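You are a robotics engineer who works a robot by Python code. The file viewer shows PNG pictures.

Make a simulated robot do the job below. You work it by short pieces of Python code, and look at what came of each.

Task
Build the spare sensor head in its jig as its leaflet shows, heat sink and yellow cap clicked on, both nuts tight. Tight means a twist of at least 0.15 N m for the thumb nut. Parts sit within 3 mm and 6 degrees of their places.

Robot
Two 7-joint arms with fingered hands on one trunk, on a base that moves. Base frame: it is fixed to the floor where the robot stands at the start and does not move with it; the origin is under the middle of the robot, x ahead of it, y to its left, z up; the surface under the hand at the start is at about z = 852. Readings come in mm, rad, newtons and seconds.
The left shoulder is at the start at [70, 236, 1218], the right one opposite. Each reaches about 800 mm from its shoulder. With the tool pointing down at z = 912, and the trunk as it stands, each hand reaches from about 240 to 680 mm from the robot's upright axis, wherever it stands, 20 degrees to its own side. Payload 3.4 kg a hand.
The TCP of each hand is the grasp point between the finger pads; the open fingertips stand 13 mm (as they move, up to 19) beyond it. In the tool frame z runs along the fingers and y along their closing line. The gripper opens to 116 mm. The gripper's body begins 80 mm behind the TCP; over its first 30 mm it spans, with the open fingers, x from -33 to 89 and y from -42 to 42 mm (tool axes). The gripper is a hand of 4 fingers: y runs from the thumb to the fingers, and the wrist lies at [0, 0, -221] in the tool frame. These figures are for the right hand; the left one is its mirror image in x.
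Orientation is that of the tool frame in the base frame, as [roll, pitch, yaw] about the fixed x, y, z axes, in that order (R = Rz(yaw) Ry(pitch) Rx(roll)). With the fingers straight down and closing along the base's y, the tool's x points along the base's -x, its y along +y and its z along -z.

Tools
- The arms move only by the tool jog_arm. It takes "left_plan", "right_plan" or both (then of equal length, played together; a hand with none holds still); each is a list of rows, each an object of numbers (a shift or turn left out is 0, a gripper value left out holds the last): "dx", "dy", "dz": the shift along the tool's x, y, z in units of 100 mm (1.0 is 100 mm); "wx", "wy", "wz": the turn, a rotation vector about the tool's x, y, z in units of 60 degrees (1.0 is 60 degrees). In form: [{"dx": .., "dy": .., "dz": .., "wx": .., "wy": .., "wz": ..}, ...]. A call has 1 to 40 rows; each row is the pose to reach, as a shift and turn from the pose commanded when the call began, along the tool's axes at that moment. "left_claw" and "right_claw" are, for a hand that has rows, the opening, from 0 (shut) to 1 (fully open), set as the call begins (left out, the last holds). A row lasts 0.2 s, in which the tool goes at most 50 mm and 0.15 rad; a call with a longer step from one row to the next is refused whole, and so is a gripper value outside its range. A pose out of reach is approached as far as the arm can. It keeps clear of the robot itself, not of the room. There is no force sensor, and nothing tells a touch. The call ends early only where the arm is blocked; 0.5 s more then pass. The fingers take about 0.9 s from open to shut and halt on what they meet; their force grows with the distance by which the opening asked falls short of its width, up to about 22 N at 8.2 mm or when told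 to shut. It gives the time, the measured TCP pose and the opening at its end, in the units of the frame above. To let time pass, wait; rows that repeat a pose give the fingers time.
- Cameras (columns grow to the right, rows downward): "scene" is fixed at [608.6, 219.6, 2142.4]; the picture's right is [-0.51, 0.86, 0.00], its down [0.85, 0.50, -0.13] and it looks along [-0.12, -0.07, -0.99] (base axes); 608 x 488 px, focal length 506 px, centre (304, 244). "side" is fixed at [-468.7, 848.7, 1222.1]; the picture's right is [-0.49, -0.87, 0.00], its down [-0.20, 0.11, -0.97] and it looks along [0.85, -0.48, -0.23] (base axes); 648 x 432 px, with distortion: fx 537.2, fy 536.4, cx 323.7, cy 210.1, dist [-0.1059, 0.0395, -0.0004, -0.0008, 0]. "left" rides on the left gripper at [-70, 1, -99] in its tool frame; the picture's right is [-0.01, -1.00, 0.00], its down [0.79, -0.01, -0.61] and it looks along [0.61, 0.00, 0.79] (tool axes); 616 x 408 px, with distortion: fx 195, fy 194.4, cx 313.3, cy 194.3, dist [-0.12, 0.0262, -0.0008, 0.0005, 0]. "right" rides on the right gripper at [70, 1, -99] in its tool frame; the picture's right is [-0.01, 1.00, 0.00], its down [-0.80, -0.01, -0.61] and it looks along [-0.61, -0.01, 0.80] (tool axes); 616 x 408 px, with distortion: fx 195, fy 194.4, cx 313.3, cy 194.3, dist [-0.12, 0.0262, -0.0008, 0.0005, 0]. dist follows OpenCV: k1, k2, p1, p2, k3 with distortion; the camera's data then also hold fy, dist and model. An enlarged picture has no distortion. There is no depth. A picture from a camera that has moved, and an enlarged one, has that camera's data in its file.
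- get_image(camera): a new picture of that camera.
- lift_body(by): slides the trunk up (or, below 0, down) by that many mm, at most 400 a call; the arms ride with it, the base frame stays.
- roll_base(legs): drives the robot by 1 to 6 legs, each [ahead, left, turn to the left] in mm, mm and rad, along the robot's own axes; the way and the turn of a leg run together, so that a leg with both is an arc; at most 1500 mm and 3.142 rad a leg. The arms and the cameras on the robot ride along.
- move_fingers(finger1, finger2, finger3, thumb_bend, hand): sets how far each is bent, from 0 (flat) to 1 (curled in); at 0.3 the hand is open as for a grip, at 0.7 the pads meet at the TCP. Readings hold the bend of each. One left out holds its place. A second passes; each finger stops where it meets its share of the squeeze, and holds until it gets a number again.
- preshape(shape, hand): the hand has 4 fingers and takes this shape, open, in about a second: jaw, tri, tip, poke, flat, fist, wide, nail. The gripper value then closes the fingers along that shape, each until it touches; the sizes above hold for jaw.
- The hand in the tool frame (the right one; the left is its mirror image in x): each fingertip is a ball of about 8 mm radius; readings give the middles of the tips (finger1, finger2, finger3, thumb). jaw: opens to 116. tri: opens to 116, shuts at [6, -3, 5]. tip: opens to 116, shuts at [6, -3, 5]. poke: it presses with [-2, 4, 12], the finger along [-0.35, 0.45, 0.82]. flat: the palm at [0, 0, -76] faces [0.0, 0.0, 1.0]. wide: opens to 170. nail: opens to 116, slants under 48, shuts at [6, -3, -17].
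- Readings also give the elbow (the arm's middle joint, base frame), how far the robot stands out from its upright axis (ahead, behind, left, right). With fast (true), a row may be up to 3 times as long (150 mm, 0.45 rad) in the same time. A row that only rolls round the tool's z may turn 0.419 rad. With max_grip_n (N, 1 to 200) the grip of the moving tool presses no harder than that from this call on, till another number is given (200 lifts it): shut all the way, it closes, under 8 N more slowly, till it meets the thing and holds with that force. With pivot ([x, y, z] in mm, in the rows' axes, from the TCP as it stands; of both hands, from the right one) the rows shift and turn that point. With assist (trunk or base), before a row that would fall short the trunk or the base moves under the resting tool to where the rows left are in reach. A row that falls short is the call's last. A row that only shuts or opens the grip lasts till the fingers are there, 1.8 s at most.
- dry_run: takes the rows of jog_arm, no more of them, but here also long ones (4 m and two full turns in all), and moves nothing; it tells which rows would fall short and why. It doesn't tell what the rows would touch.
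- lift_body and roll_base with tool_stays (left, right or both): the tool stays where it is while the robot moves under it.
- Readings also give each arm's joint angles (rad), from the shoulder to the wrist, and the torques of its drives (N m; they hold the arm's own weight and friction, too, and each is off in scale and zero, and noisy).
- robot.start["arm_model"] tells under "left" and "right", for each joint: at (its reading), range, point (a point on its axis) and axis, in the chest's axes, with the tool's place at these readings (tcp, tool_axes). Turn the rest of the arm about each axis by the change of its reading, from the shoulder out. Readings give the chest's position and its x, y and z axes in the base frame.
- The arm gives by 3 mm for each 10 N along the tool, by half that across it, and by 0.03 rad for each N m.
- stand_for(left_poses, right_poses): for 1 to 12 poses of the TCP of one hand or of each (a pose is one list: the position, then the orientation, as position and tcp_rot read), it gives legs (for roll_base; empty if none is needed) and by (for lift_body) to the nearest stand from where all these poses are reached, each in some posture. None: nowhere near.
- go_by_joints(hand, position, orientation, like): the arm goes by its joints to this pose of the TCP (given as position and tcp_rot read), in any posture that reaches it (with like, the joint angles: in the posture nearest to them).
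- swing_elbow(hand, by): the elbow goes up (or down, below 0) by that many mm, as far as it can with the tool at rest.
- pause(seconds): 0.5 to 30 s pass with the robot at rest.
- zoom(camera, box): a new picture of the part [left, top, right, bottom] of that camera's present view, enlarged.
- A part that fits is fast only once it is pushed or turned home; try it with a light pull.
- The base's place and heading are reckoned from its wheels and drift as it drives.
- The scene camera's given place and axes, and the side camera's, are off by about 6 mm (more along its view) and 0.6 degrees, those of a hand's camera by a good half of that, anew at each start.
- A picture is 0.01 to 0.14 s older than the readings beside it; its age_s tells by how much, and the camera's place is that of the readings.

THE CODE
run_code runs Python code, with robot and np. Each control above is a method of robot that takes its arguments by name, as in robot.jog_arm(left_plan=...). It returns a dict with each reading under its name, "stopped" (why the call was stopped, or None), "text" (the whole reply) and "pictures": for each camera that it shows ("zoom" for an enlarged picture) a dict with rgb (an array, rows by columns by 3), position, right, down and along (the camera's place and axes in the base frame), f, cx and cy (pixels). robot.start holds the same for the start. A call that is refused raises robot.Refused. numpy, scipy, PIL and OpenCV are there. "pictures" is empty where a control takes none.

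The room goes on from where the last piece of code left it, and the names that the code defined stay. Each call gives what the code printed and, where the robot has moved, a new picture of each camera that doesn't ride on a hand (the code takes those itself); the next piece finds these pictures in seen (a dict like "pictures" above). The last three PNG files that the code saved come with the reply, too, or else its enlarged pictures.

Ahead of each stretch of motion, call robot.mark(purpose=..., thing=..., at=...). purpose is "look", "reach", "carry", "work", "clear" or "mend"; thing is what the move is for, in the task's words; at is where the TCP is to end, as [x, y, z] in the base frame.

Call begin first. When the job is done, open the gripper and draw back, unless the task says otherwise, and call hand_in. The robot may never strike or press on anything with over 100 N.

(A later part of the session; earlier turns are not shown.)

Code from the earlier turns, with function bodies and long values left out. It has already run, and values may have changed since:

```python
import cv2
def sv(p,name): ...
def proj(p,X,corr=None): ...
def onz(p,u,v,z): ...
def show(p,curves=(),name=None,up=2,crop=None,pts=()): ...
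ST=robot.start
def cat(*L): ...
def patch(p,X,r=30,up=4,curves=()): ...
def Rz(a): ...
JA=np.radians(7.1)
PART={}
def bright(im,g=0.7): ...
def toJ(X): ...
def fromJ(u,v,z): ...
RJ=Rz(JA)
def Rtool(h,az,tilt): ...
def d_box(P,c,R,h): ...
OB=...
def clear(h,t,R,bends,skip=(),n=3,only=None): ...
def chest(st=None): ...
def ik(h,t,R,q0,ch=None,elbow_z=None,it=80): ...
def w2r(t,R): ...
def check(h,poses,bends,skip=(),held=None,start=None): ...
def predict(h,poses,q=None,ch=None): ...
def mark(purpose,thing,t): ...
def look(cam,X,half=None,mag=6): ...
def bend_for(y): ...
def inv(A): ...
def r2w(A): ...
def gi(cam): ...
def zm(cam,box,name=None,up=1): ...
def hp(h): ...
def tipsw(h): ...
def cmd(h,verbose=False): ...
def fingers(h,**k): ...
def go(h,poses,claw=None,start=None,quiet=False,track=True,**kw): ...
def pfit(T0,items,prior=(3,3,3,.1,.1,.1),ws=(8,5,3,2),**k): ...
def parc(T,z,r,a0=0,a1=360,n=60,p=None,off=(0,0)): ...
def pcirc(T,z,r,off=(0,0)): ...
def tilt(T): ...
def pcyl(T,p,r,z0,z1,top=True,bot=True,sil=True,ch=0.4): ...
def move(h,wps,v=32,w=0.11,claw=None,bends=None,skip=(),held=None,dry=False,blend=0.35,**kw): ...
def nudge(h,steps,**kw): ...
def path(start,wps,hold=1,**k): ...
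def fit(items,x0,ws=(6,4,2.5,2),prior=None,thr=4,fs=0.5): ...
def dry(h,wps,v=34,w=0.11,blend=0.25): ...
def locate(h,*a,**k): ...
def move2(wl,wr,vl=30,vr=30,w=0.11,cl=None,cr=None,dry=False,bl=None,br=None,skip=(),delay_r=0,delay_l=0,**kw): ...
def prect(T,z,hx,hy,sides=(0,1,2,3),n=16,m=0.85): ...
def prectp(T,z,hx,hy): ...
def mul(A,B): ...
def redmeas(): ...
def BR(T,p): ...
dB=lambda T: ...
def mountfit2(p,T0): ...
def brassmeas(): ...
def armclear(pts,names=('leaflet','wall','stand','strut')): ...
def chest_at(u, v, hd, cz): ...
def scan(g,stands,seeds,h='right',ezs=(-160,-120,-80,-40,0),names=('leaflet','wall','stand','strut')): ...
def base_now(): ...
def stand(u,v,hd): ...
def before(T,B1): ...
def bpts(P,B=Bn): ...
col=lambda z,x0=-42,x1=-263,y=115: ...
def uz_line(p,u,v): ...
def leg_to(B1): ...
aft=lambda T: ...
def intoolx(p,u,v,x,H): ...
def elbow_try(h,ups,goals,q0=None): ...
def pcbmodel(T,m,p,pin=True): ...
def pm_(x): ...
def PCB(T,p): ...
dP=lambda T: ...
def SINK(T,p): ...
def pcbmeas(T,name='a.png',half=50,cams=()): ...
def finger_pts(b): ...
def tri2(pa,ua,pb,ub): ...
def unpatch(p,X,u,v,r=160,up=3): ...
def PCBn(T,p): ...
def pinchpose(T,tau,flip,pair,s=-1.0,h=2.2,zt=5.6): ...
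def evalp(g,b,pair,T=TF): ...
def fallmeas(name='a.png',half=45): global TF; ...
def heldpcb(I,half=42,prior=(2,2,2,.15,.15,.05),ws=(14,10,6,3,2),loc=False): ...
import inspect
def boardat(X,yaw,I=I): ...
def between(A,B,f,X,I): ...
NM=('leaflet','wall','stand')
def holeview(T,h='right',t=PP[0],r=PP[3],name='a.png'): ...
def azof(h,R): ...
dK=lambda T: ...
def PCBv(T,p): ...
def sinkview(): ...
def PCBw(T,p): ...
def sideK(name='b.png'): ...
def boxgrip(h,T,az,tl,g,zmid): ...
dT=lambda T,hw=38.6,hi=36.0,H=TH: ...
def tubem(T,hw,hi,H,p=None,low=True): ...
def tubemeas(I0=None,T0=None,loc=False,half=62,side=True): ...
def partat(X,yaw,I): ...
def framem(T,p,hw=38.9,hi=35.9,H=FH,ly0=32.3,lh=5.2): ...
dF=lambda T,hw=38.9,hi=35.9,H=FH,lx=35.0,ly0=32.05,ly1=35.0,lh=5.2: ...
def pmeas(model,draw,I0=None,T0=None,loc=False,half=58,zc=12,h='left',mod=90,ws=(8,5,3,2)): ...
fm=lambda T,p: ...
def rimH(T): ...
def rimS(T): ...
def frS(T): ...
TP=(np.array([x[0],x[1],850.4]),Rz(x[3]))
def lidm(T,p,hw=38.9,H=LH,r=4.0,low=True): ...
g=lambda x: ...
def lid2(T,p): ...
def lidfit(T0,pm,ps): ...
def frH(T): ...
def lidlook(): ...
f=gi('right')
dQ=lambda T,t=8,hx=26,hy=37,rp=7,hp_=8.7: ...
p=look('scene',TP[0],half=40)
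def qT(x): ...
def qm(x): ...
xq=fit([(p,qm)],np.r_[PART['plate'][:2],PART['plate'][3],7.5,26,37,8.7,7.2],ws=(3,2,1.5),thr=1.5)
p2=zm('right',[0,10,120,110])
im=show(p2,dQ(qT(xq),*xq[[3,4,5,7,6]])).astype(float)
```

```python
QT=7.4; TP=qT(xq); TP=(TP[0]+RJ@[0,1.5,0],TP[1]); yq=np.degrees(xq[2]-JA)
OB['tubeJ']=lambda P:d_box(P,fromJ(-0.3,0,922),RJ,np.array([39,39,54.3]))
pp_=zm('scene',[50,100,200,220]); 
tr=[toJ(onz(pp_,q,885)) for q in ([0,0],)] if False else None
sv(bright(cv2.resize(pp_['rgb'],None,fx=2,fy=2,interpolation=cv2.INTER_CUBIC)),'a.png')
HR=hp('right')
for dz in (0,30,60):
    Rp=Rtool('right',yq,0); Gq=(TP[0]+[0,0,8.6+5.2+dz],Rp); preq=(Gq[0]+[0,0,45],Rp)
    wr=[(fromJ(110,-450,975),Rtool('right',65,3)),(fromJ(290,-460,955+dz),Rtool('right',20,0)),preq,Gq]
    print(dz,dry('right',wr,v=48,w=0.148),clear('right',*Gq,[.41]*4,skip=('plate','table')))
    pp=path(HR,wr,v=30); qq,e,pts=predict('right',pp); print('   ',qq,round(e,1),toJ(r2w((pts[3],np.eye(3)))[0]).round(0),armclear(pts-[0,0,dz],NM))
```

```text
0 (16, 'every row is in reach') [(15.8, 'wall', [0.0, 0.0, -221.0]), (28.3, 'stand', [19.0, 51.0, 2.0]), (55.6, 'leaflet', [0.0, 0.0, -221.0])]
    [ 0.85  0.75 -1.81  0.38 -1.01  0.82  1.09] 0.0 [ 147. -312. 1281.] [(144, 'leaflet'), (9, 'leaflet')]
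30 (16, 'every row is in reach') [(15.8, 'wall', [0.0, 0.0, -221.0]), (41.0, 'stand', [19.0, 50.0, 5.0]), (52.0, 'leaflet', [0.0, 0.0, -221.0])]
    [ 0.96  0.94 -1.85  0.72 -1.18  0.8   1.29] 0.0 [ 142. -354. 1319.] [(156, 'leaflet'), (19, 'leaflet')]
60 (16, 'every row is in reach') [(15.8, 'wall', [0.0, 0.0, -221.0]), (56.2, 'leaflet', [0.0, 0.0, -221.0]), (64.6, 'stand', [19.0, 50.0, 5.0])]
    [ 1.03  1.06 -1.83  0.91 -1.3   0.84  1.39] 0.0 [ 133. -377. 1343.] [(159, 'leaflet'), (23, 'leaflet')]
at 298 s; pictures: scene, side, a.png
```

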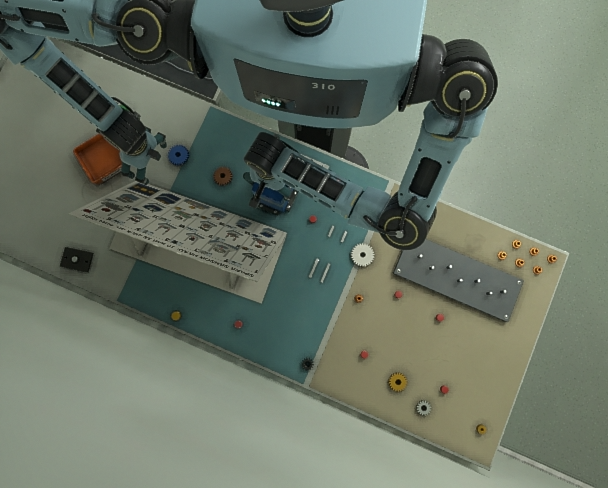

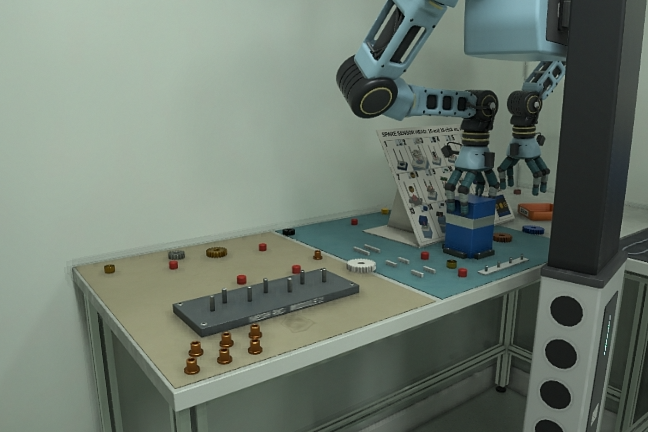

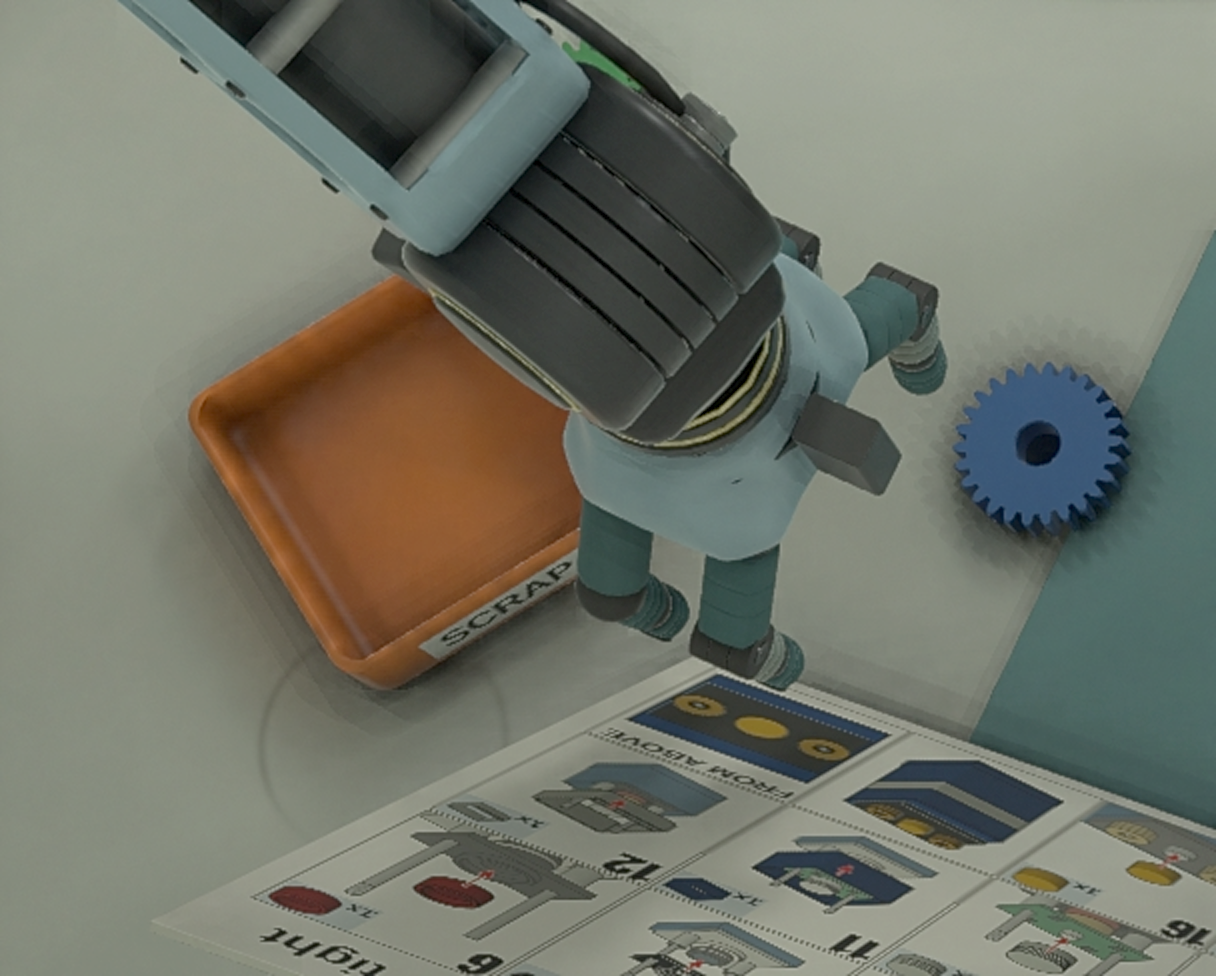

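```python
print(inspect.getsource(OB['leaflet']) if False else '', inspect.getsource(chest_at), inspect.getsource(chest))
Rp=Rtool('right',yq,0); Gq=(TP[0]+[0,0,13.8],Rp)
c0,C0=chest()
for dz in (0,-50,-100,-150):
    ch=(c0+[0,0,dz],C0)
    for ez in (-180,-150,-120,-90,-60,-30,0):
        q,e,pts=ik('right',*w2r(*Gq),[0.96,0.94,-1.85,0.72,-1.18,0.8,1.29],ch,elbow_z=1431+dz+ez,it=300)
        print(dz,ez,q.round(2),round(e,1),toJ(r2w((pts[3],np.eye(3)))[0]).round(0),armclear(pts,NM))
```

```text
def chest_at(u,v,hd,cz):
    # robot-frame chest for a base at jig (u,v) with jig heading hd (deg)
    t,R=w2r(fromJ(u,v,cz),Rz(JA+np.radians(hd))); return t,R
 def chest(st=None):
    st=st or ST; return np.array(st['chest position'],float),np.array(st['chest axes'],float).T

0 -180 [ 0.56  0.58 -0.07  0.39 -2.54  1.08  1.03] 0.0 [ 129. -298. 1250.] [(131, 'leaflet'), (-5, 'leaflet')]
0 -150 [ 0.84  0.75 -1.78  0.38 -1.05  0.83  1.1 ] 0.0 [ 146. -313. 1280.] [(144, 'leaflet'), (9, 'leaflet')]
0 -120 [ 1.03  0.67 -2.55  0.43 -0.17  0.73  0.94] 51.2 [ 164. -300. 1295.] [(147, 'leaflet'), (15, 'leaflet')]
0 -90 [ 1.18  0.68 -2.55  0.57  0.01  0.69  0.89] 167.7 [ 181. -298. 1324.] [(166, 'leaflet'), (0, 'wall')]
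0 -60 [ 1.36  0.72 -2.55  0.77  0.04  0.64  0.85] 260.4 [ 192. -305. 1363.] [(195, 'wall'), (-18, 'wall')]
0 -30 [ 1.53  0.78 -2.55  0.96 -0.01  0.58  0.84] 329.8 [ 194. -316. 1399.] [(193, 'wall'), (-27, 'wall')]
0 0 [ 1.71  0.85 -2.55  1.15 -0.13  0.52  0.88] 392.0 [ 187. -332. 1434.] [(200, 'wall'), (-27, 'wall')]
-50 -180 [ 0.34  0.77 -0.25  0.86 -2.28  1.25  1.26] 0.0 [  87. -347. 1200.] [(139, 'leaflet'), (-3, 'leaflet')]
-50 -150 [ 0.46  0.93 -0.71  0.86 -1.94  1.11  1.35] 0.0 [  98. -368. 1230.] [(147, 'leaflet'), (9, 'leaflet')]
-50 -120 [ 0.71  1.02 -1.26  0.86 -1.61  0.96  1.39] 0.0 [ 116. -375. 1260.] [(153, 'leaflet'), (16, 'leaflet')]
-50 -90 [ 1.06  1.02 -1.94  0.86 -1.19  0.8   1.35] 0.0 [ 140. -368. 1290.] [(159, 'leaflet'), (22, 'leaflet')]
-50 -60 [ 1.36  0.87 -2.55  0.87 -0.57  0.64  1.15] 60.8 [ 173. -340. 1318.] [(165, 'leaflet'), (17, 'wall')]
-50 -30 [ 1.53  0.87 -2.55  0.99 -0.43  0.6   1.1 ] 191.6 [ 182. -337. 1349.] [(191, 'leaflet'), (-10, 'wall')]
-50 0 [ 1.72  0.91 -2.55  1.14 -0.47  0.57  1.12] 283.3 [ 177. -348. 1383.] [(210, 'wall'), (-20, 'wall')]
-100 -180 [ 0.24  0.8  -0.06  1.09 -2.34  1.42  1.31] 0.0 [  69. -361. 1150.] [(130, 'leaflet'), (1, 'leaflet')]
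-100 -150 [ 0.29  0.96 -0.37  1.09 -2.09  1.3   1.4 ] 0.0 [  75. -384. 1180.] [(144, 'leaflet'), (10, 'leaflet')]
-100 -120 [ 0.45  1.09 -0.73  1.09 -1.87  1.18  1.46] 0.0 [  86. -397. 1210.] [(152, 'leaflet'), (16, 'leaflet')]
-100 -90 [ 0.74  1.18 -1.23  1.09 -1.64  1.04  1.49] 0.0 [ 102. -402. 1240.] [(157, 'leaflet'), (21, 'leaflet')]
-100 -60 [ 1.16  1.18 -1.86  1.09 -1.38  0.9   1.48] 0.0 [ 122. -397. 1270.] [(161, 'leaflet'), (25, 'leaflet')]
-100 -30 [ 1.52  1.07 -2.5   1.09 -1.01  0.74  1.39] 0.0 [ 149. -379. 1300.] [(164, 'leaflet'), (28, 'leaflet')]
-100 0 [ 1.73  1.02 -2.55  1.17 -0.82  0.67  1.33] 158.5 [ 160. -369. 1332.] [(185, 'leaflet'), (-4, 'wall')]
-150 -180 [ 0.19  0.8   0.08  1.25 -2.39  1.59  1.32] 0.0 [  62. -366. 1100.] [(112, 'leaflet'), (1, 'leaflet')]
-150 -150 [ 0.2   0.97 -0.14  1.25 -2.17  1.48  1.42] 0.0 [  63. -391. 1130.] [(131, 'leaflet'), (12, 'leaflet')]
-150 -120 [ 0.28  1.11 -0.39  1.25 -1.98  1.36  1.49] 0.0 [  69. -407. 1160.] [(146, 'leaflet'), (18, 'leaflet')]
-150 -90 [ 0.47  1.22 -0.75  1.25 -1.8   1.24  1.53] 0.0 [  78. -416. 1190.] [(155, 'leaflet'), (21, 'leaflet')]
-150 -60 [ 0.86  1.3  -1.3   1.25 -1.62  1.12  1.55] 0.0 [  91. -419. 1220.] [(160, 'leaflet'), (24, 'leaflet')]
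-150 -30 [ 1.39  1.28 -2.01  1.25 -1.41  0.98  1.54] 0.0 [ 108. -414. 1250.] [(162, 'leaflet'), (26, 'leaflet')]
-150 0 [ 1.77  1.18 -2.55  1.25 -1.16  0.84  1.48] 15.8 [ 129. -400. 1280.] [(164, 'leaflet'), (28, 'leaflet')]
at 298 s; pictures: none, as the robot has not moved
```

```python
x=PART['nut1']; N1=np.array([x[0],x[1],851.6]); print(toJ(N1))
HL=hp('left'); HR=hp('right')
for az in (180,200,220):
    Rn=Rtool('left',az,0); Gn=(N1+[0,0,9.8]-Rn@[19,0,5.5],Rn); pren=(Gn[0]+RJ@[0,8,50],Rn)
    wl=[(HL[0]+[0,0,55],HL[1]),(fromJ(-25,125,1012),Rtool('left',az,0)),pren]
    print(az,check('left',path(HL,wl,v=30),[bend_for(53)]*4,start=HL)[:3],clear('left',*Gn,[bend_for(25)]*4,skip=('nut1','table')),dry('left',wl+[Gn]))
```

```text
[-48.43 113.57 851.6 ]
180 [(4.5, 'rodL', 6, [-19.0, -53.0, 5.0]), (4.6, 'tubeJ', 0, [-19.0, 53.0, 5.0]), (9.8, 'rodR', 4, [-19.0, -53.0, 5.0])] [(16.0, 'tubeJ', [-19.0, -48.0, -38.0]), (20.8, 'mount', [-19.0, -48.0, -38.0]), (22.6, 'jigbars', [-19.0, -34.0, -12.0])] (14, 'every row is in reach')
200 [(4.6, 'tubeJ', 0, [-19.0, 53.0, 5.0]), (9.8, 'rodL', 6, [-19.0, -53.0, 5.0]), (12.5, 'rodR', 4, [-19.0, -53.0, 5.0])] [(15.5, 'o1', [-19.0, -25.0, 5.0]), (18.9, 'tubeJ', [19.0, -48.0, -38.0]), (21.4, 'o0', [19.0, 30.0, -3.0])] (14, 'every row is in reach')
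220 [(4.6, 'tubeJ', 0, [-19.0, 53.0, 5.0]), (6.3, 'rodL', 7, [19.0, -53.0, 5.0]), (12.0, 'rodR', 4, [19.0, -53.0, 5.0])] [(8.5, 'o1', [-19.0, -30.0, -3.0]), (12.3, 'o0', [19.0, 31.0, -6.0]), (27.1, 'tubeJ', [19.0, -48.0, -38.0])] (17, 'every row is in reach')
at 298 s; pictures: scene, side
```

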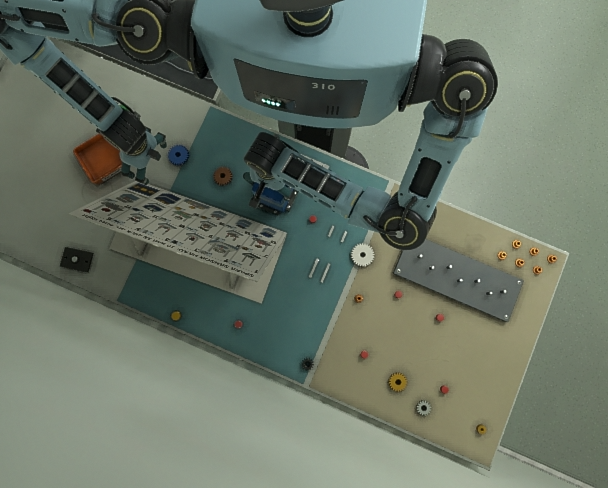

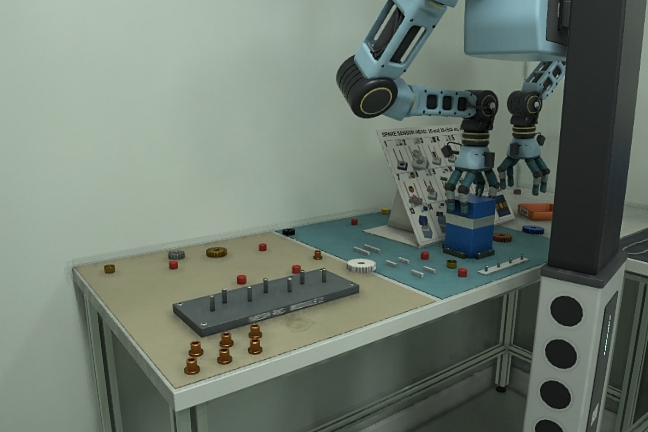

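```python
mark('clear','blue lid',HL[0]+[0,0,55])
C=cmd('left'); go('left',[(C[0]+[0,0,.6],C[1])],claw=0.86,start=C); print(ST['left_fingertips'])
HL=hp('left'); move('left',[(HL[0]+RJ@[0,4,56],HL[1])],v=26,bends=[bend_for(57)]*4)
Rn=Rtool('left',185,0); Gn=(N1+[0,0,9.8]-Rn@[19,0,5.5],Rn); pren=(Gn[0]+[0,0,36],Rn)
mark('reach','thumb nut',Gn[0])
move('left',[(fromJ(-26,122,1018),Rn),(pren[0]+[0,0,30],Rn),pren],v=32,claw=0.30,bends=[bend_for(32)]*4)
ps=look('side',fromJ(0,0,935)); sv(bright(show(ps,[])),'b.png')
NR,NH=10.2,13.0
dN=lambda T:[pcirc(T,NH,NR),pcirc(T,0,NR),pcirc(T,NH,3.3)]
TN=(N1,RJ); pm=look('left',N1+[0,0,6],half=24); show(pm,dN(TN),name='a.png'); print(ST['left_fingertips'])
```

```text
left 1 rows t=299.2 at [ -0.17  -0.28 961.04] err [ 0.4  -0.9  -0.65] mm [-0.1   0.02 -0.15] deg grip 101.3 elbow [  16.  307. 1223.] chest 1431.3 q [ 0.74  0.05 -1.88  1.82 -2.46  1.51  0.11]
[[-18.9, 58.7, 5.4], [19.2, 57.5, 5.3], [18.5, -58.7, 5.4], [-18.8, -58.1, 5.4]]
clear [(8.4, 'tubeJ', 0, [-19.0, 57.0, -14.0]), (18.9, 'pcb', 0, [-19.0, 57.0, 5.0]), (21.2, 'rodL', 0, [19.0, 50.0, -51.0]), (21.2, 'rodR', 0, [-19.0, -50.0, -51.0])]
left 6 rows t=300.6 at [   0.32    4.96 1017.1 ] err [ 0.62  0.71 -0.37] mm [-0.05 -0.03  0.01] deg grip 100.8 elbow [  32.  308. 1233.] chest 1431.3 q [ 0.8   0.07 -1.8   1.99 -2.38  1.65  0.16]
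clear [(9.3, 'rodL', 3, [-19.0, -32.0, 5.0]), (13.5, 'tubeJ', 8, [19.0, -51.0, -40.0]), (14.7, 'rodR', 0, [-19.0, -32.0, 5.0]), (20.9, 'pcb', 10, [-19.0, -51.0, -40.0])]
left 12 rows t=303.2 at [-31.34 114.74 903.65] err [-1.36 -0.27  0.5 ] mm [ 0.23 -0.11 -0.05] deg grip 36.3 elbow [ -31.  403. 1222.] chest 1430.1 q [ 0.7   0.44 -2.    1.97 -2.65  1.32  0.15]
[[-18.6, 25.9, 4.0], [19.1, 25.6, 4.0], [19.3, -24.3, 3.8], [-18.6, -25.0, 4.3]]
at 303 s; pictures: scene, side, b.png, a.png
```

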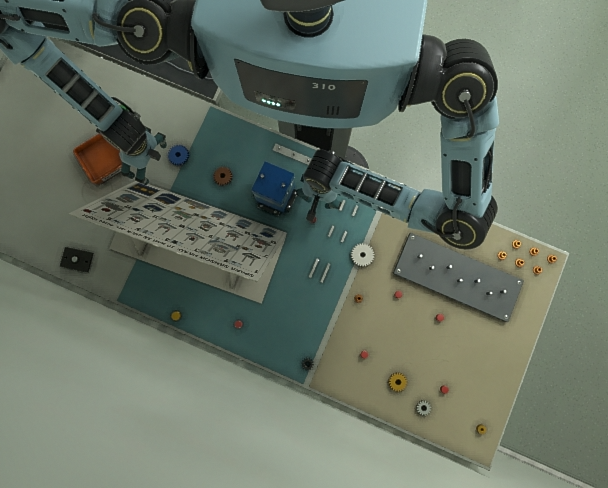

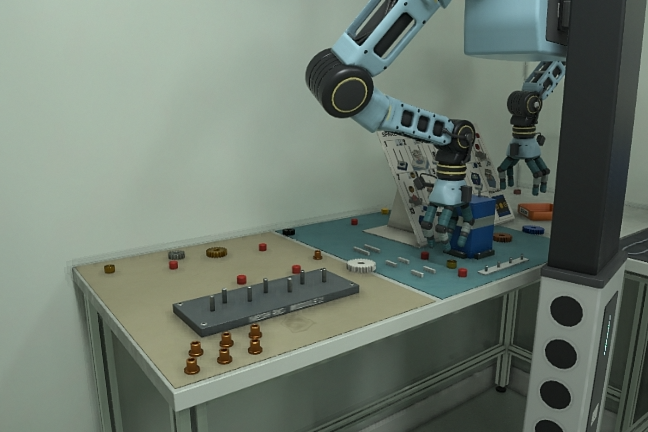

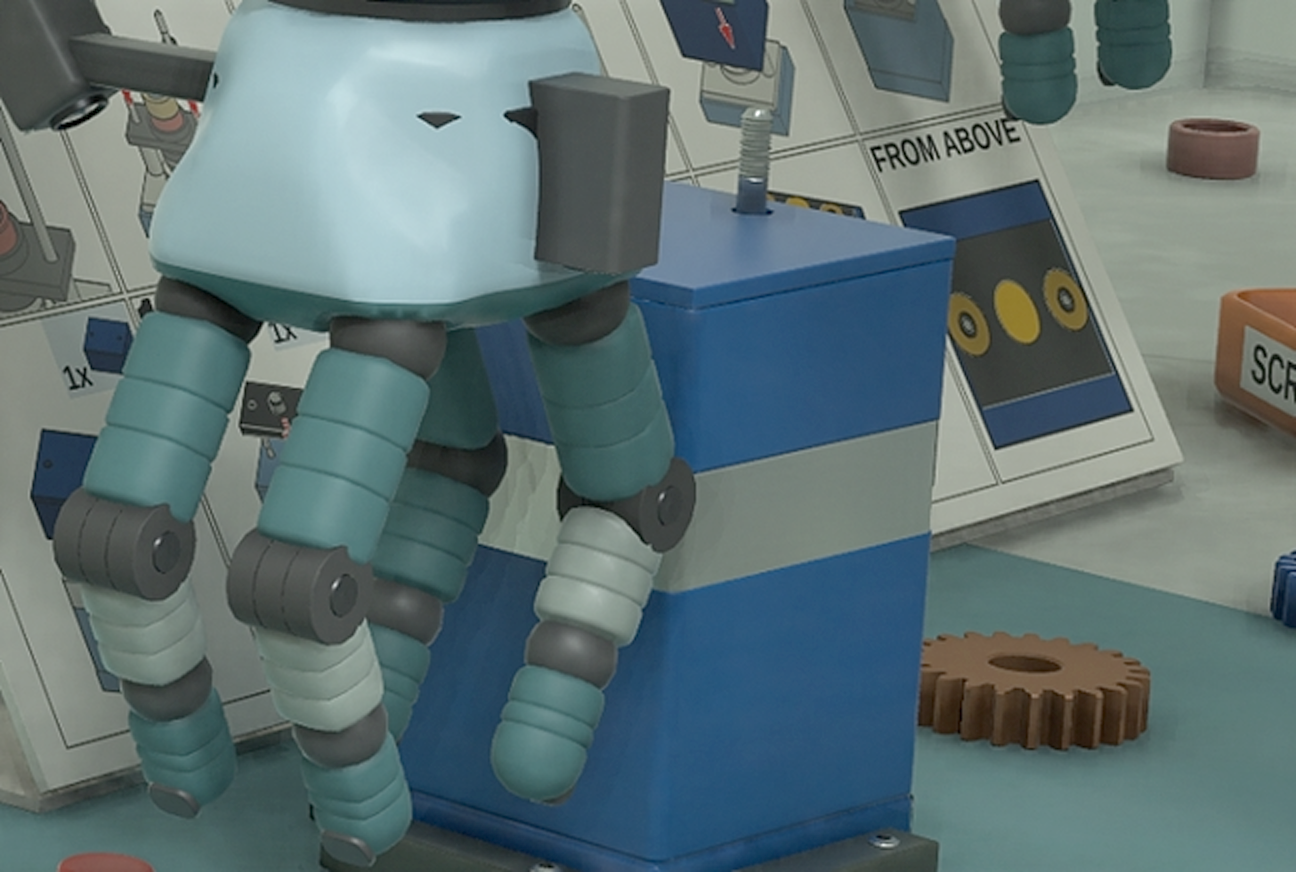

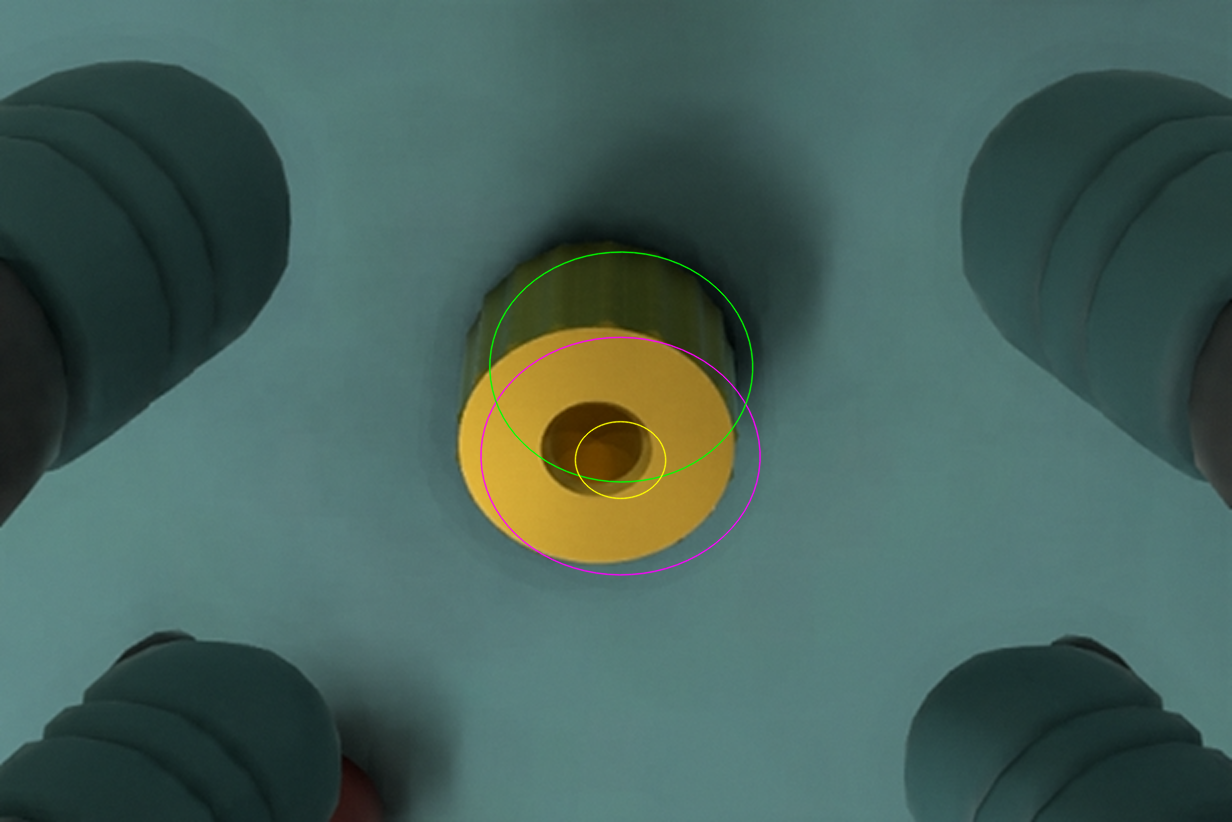

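```python
try: locate('left',look('left',fromJ(0,40,865),half=80))
except Exception as e: print(e)
pm=look('left',N1+[0,0,6],half=24); ps=look('side',N1+[0,0,25])
def nutm(T,p,r=None,H=None,ri=4.0):
    r=r or NR; H=H or NH
    if p['cam']=='side': return pcyl(T,p,r,0,H)
    return cat(parc(T,H,r-.1,n=60),parc(T,H,ri,n=30),parc(T,0.2,r,-65,65,24,p))
g=lambda x:(N1+np.array([x[0],x[1],0]),RJ)
xn=fit([(pm,lambda x:nutm(g(x),pm,x[2],x[3],x[4]))],np.r_[(RJ@[.8,1.7,0])[:2],10.2,13,4.0],ws=(14,8,4,2),thr=2); print(fit.info,toJ(g(xn)[0]),xn[2:])
TN=g(xn); dN=lambda T:[pcirc(T,NH,NR),pcirc(T,0,NR),pcirc(T,NH,4.0)]
show(pm,dN(TN),name='a.png'); sv(bright(patch(ps,N1+[0,0,25],r=130,up=4,curves=dN(TN)+[[q] for q in tipsw('left')])),'b.png')
```

```text
locate left [('jf_l', 0.1), ('jf_r', 0.1), ('jl_f', 0.2), ('jl_n', 0.1)] shift [ 0.13 -1.93  0.67] mm [-0.01 -0.01 -0.14] deg
[(113, 114, 0.24)] [-48.13 113.43 851.6 ] [10.2  12.99  4.06]
at 303 s; pictures: a.png, b.png
```

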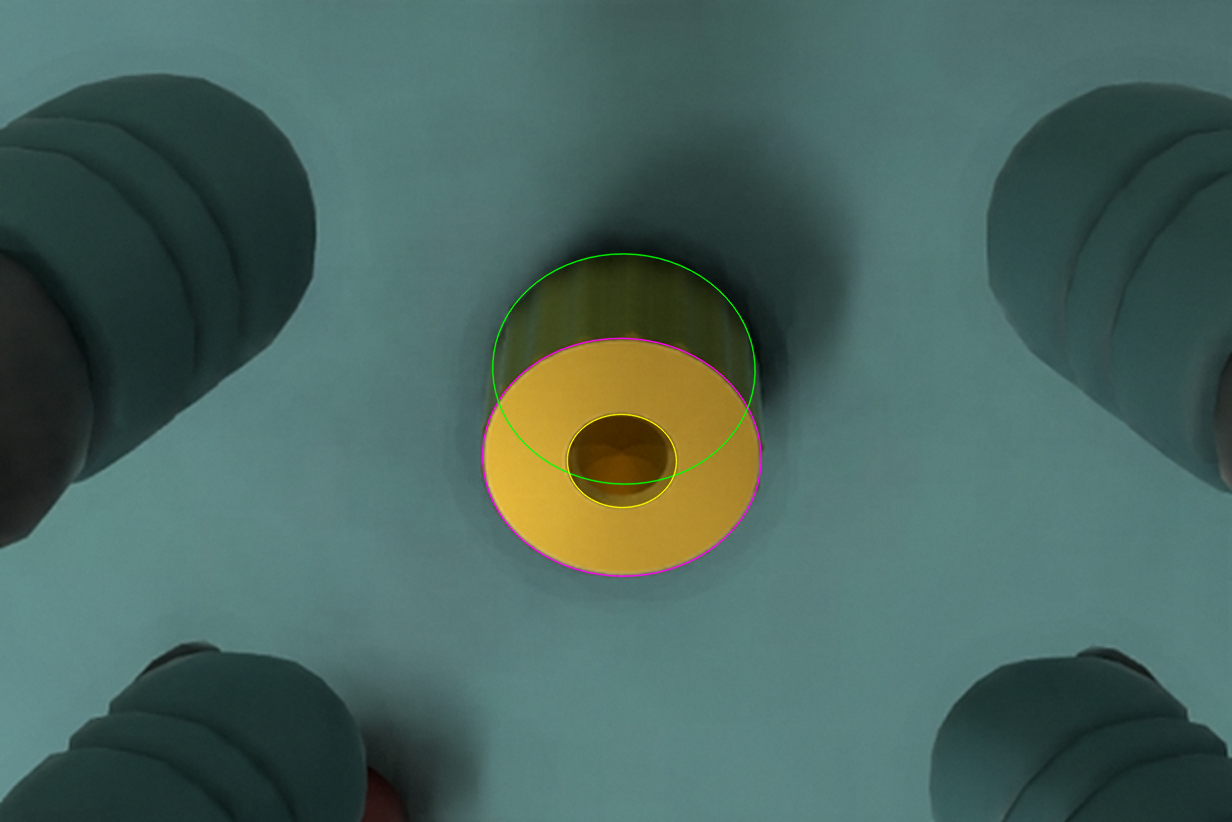

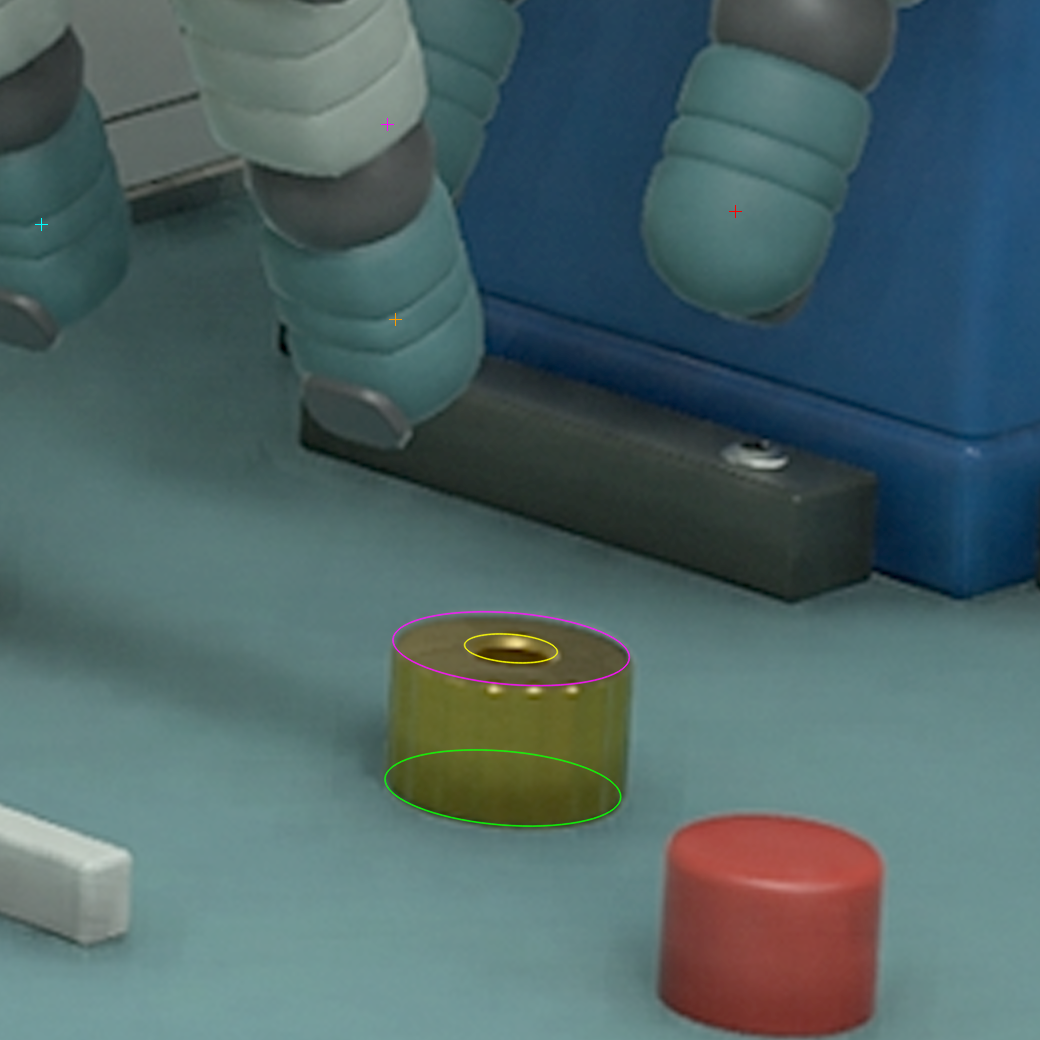

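```python
Gn=(TN[0]+[0,0,9.7]-Rn@[19,0,5.0],Rn)
move('left',[Gn],v=18)
def nutmeas(T0,half=22,loc=None,side=True,zfix=False):
    if loc is not None: locate('left',look('left',loc,half=80))
    H=hp('left'); pm=look('left',T0[0]+[0,0,6],half=half); ps=look('side',T0[0]+[0,0,6])
    T=pfit(T0,[(pm,lambda T:nutm(T,pm))],prior=(2,2,.2 if zfix else 2,.002 if zfix else .05,.002 if zfix else .05,.01),ws=(12,7,4,2),thr=2); I=mul(inv(H),T)
    print(fit.info,toJ(T[0]),'tilt',tilt(T),'in tool',I[0].round(2),'torq',ST['left_joint torques'],'\n tips',ST['left_fingertips'][1:3])
    show(pm,dN(T),name='a.png'); sv(bright(patch(ps,T0[0]+[0,0,6],r=100,up=5,curves=dN(T)[:2])),'b.png'); nutmeas.P=(pm,ps); return T,I
T,IN=nutmeas(TN,loc=fromJ(0,40,865),zfix=True)
```

```text
left 6 rows t=304.6 at [-27.69 117.14 866.15] err [0.43 0.78 0.57] mm [ 0.15 -0.09  0.29] deg grip 36.3 elbow [ -32.  392. 1217.] chest 1430.1 q [ 0.66  0.42 -2.01  1.83 -2.68  1.22  0.12]
locate left [('jf_l', 0.2), ('jf_r', 0.1), ('jl_f', 0.1)] shift [ 0.46 -1.37  0.46] mm [ 0.02 -0.03 -0.21] deg
[(113, 114, 0.32)] [-48.01 113.32 851.47] tilt [-0.03 -0.  ] in tool [20.75 -0.51 15.13] torq [5.21, -1.42, 2.5, 3.33, 0.04, 0.08, -0.06] 
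 tips [[19.1, 25.6, 4.0], [19.3, -24.3, 3.8]]
at 305 s; pictures: scene, side, a.png, b.png
```

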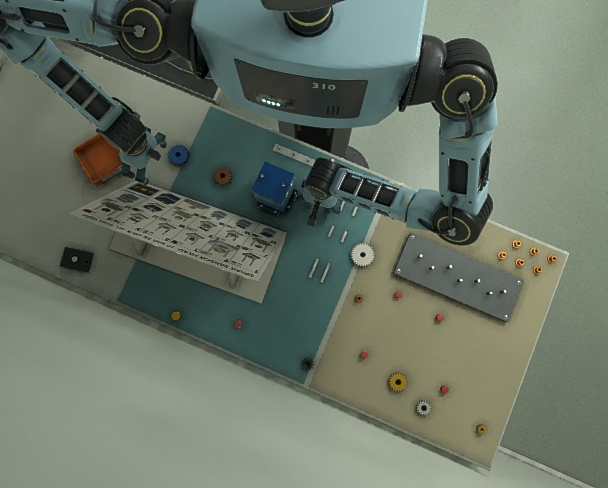

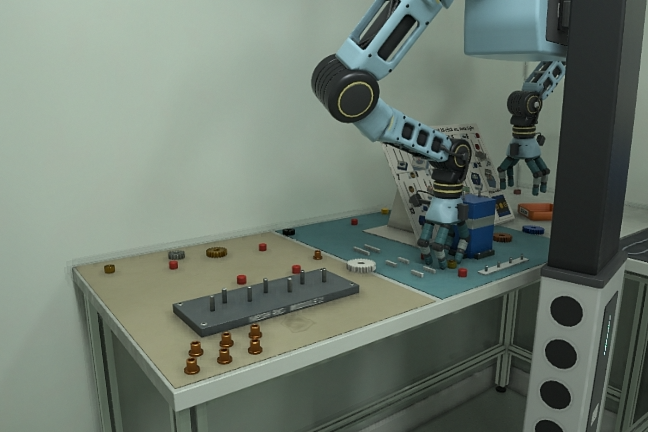

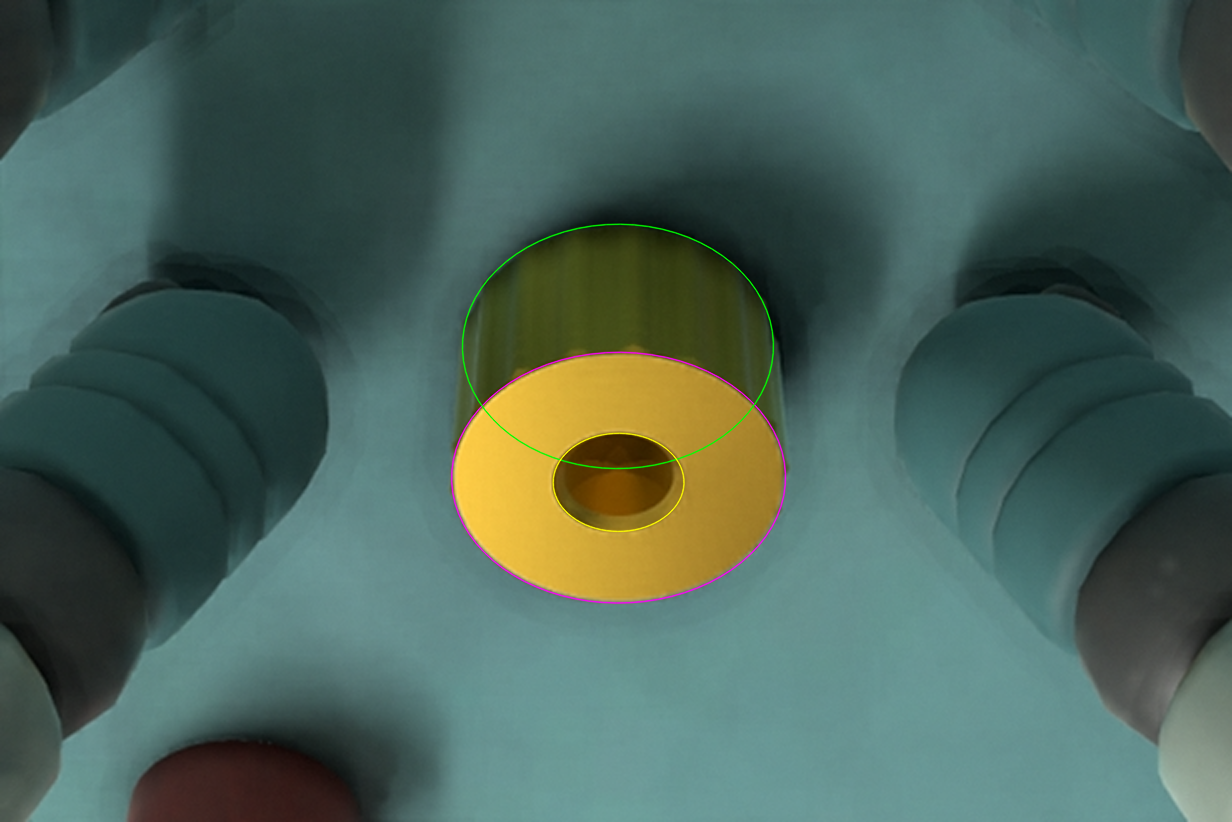

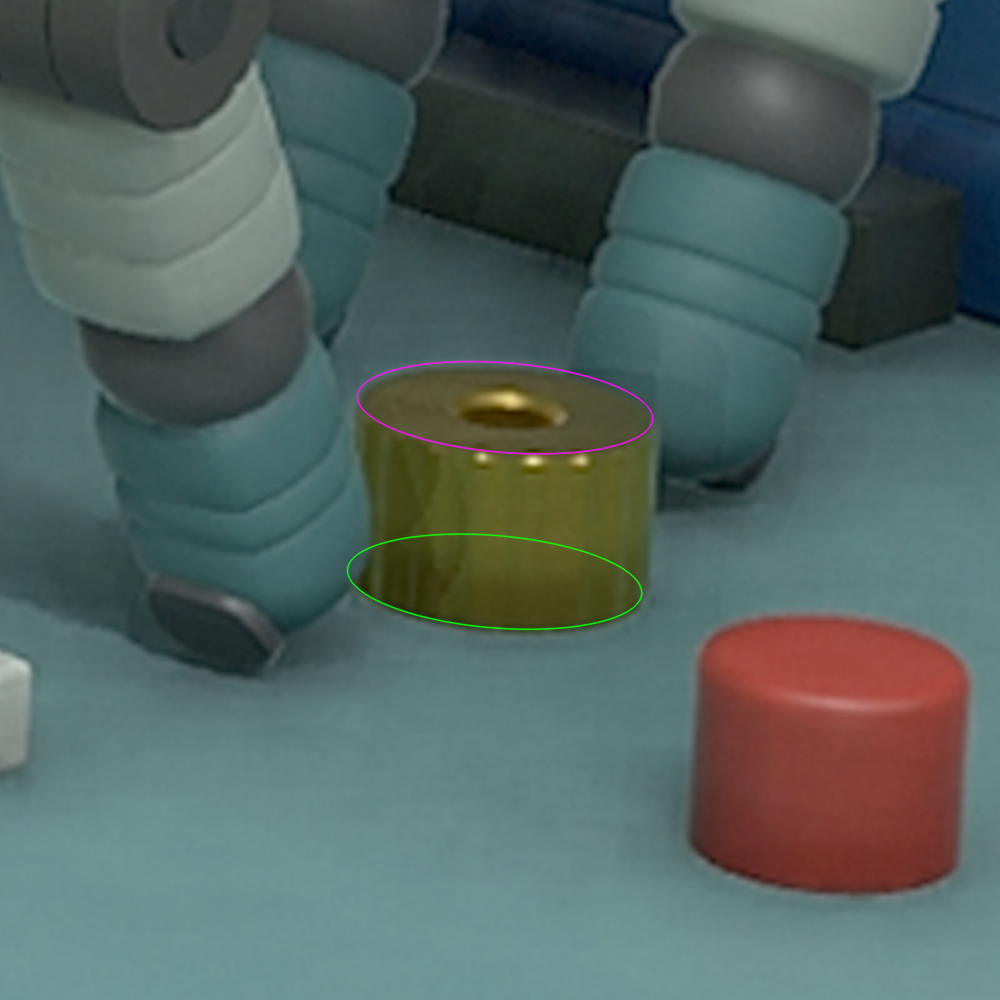

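```python
nudge('left',[[-1.3,-.3,-.2],[-1.7,-.4,-.4]])
fingers('left',finger2=0.72,finger3=0.72)
T,IN=nutmeas(TN,loc=fromJ(0,40,865))
```

```text
left 2 rows t=305.4 at [-29.3  115.85 866.14] err [0.27 0.07 0.57] mm [ 0.08 -0.02  0.27] deg grip 36.3 elbow [ -35.  392. 1217.] chest 1430.1 q [ 0.66  0.41 -2.01  1.83 -2.68  1.22  0.12]
t 306.4 bend [0.58, 0.64, 0.64, 0.59] tips [[-18.6, 25.9, 4.0], [18.3, 17.3, 5.3], [18.9, -16.0, 5.6], [-18.5, -25.7, 5.4]] w 35.9
locate left [('jf_l', 0.2), ('jf_r', 0.1), ('jl_f', 0.2)] shift [ 0.52 -1.37  0.25] mm [ 0.01 -0.03 -0.21] deg
[(107, 114, 0.35)] [-48.04 112.47 851.43] tilt [0.   0.04] in tool [18.71  0.06 15.8 ] torq [4.63, -0.32, 1.83, 2.61, -0.02, 0.15, -0.07] 
 tips [[18.3, 17.3, 5.3], [18.9, -16.0, 5.6]]
at 306 s; pictures: scene, side, a.png, b.png
```

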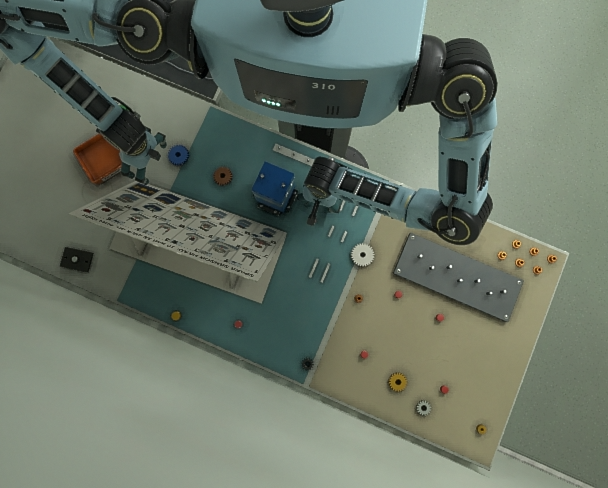

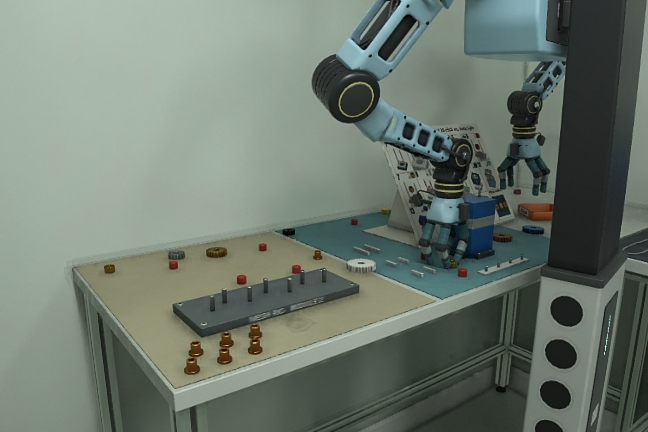

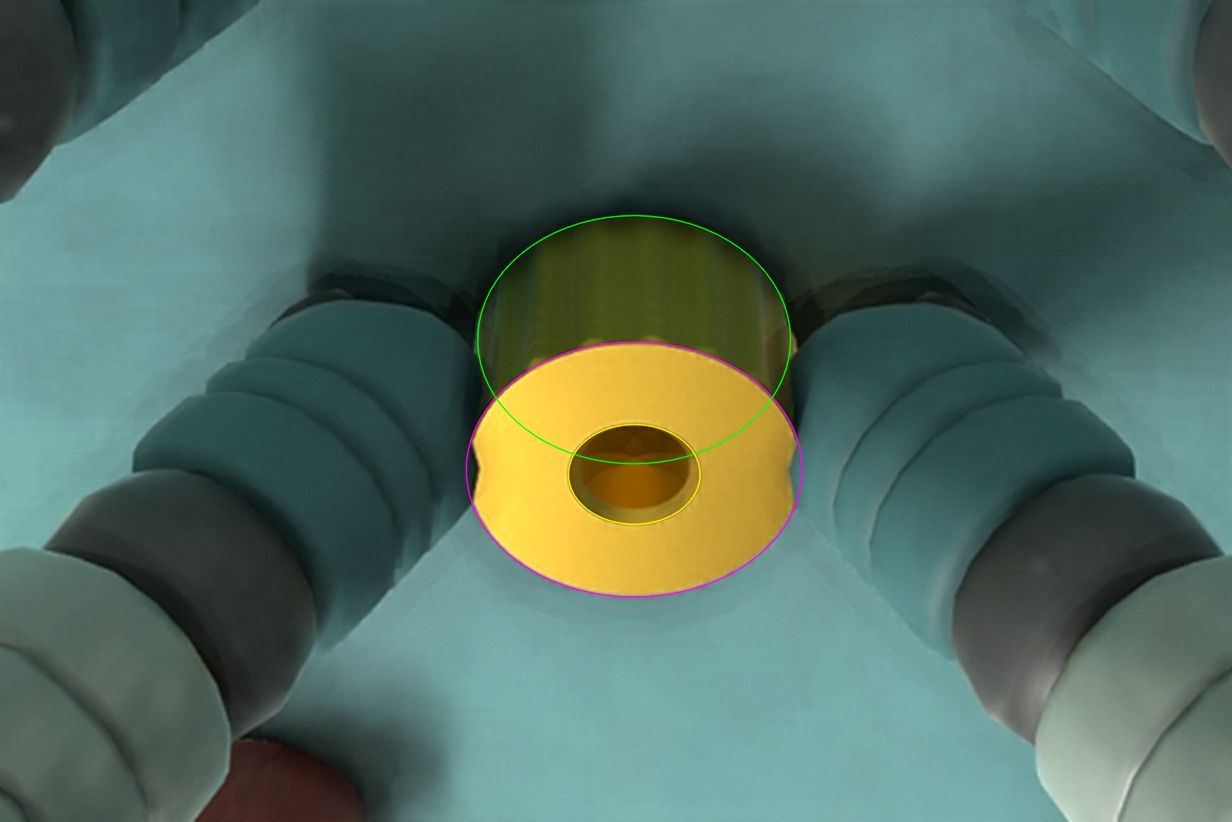

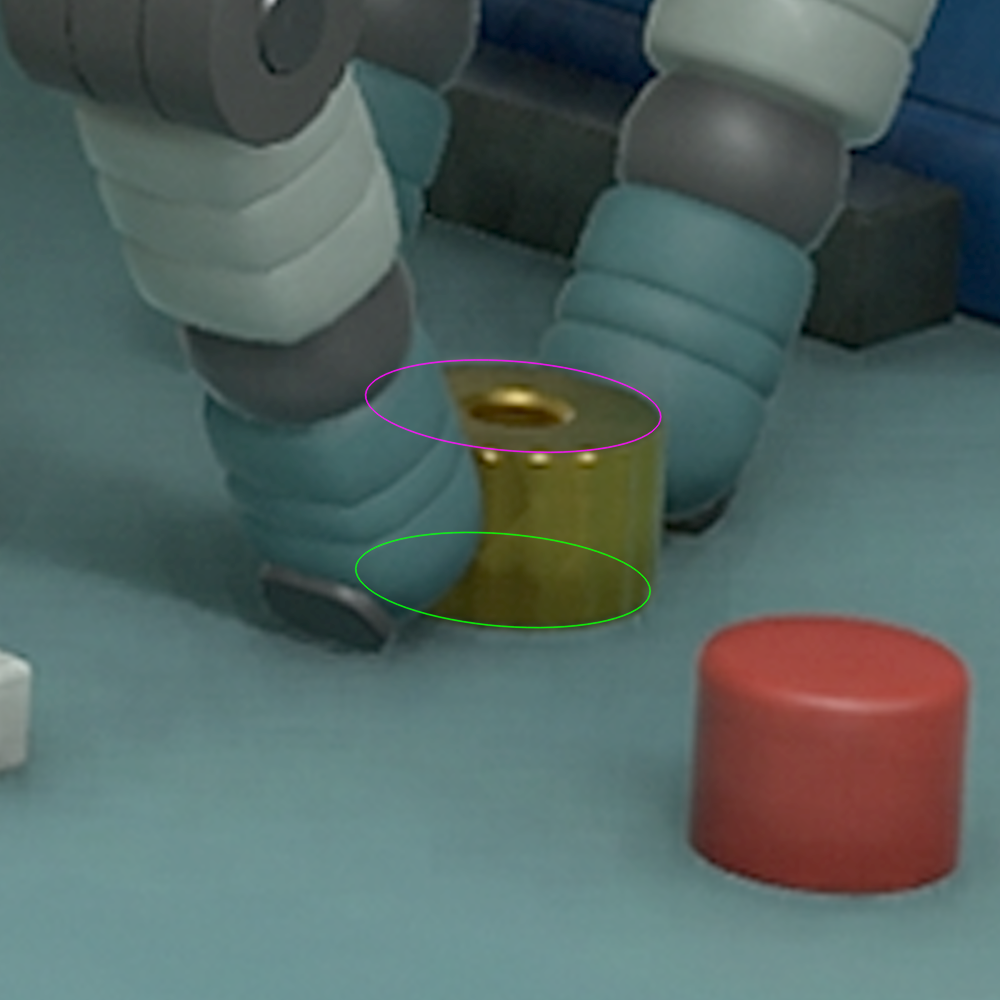

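```python
def armpath(h,pp,ch=None,q=None):
    q=np.array(ST[h+'_joint angles']) if q is None else q; best=(1e9,)
    for i,(t,R) in enumerate(pp):
        q,e,pts=ik(h,*w2r(t,R),q,ch); c=min(armclear(pts,NM)); best=min(best,(c[0],c[1],i))
    return best,q.round(2),toJ(r2w((pts[3],np.eye(3)))[0]).round(0)
HL=hp('left'); HR=hp('right')
Rp=Rtool('right',yq,0); Gq=(TP[0]+[0,0,13.8],Rp); preq=(Gq[0]+[0,0,40+60],Rp)
wr=[(fromJ(85,-445,975),Rtool('right',70,3)),(fromJ(285,-475,975),Rtool('right',25,0)),preq]
wl=[(HL[0]+[0,0,45],HL[1]),(fromJ(-22,215,1005),Rtool('left',160,0))]
move2(wl,wr,vl=24,vr=32,dry=True,bl=[.58,.63,.63,.58],br=[.41]*4,skip=('nut1','table'))
print(armpath('right',path(HR,wr,v=32)))
```

```text
L clear [(18.3, 'tubeJ', 0, [-19.0, -48.0, -38.0]), (23.1, 'mount', 0, [-19.0, -48.0, -38.0]), (23.1, 'pcb', 2, [-19.0, -48.0, -38.0])]
R clear [(15.8, 'wall', 18, [0.0, 0.0, -221.0]), (29.8, 'leaflet', 0, [-19.0, -50.0, 5.0]), (80.4, 'o13', 0, [-19.0, 50.0, 5.0])]
20 hands apart 335 every row is in reach
left fingertips at the last pose, as now bent (base frame): [[357.0, 222.0, 999.0], [318.0, 222.0, 997.0], [311.0, 190.0, 996.0], [346.0, 173.0, 998.0]]
right fingertips at the last pose, as now bent (base frame): [[759.0, -321.0, 963.0], [794.0, -308.0, 963.0], [826.0, -402.0, 963.0], [791.0, -414.0, 963.0]]
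left [ 1.09  0.9  -2.1   2.44 -2.49  1.3  -0.39] 0.0 elbow [ -51.  500. 1331.]
right [ 1.16  1.18 -1.87  1.08 -1.38  0.9   1.48] 0.0 elbow [ 121. -397. 1369.]
((33, 'wall', 18), array([ 1.16,  1.18, -1.87,  1.08, -1.38,  0.9 ,  1.48]), array([ 121., -397., 1369.]))
at 306 s; pictures: scene, side
```

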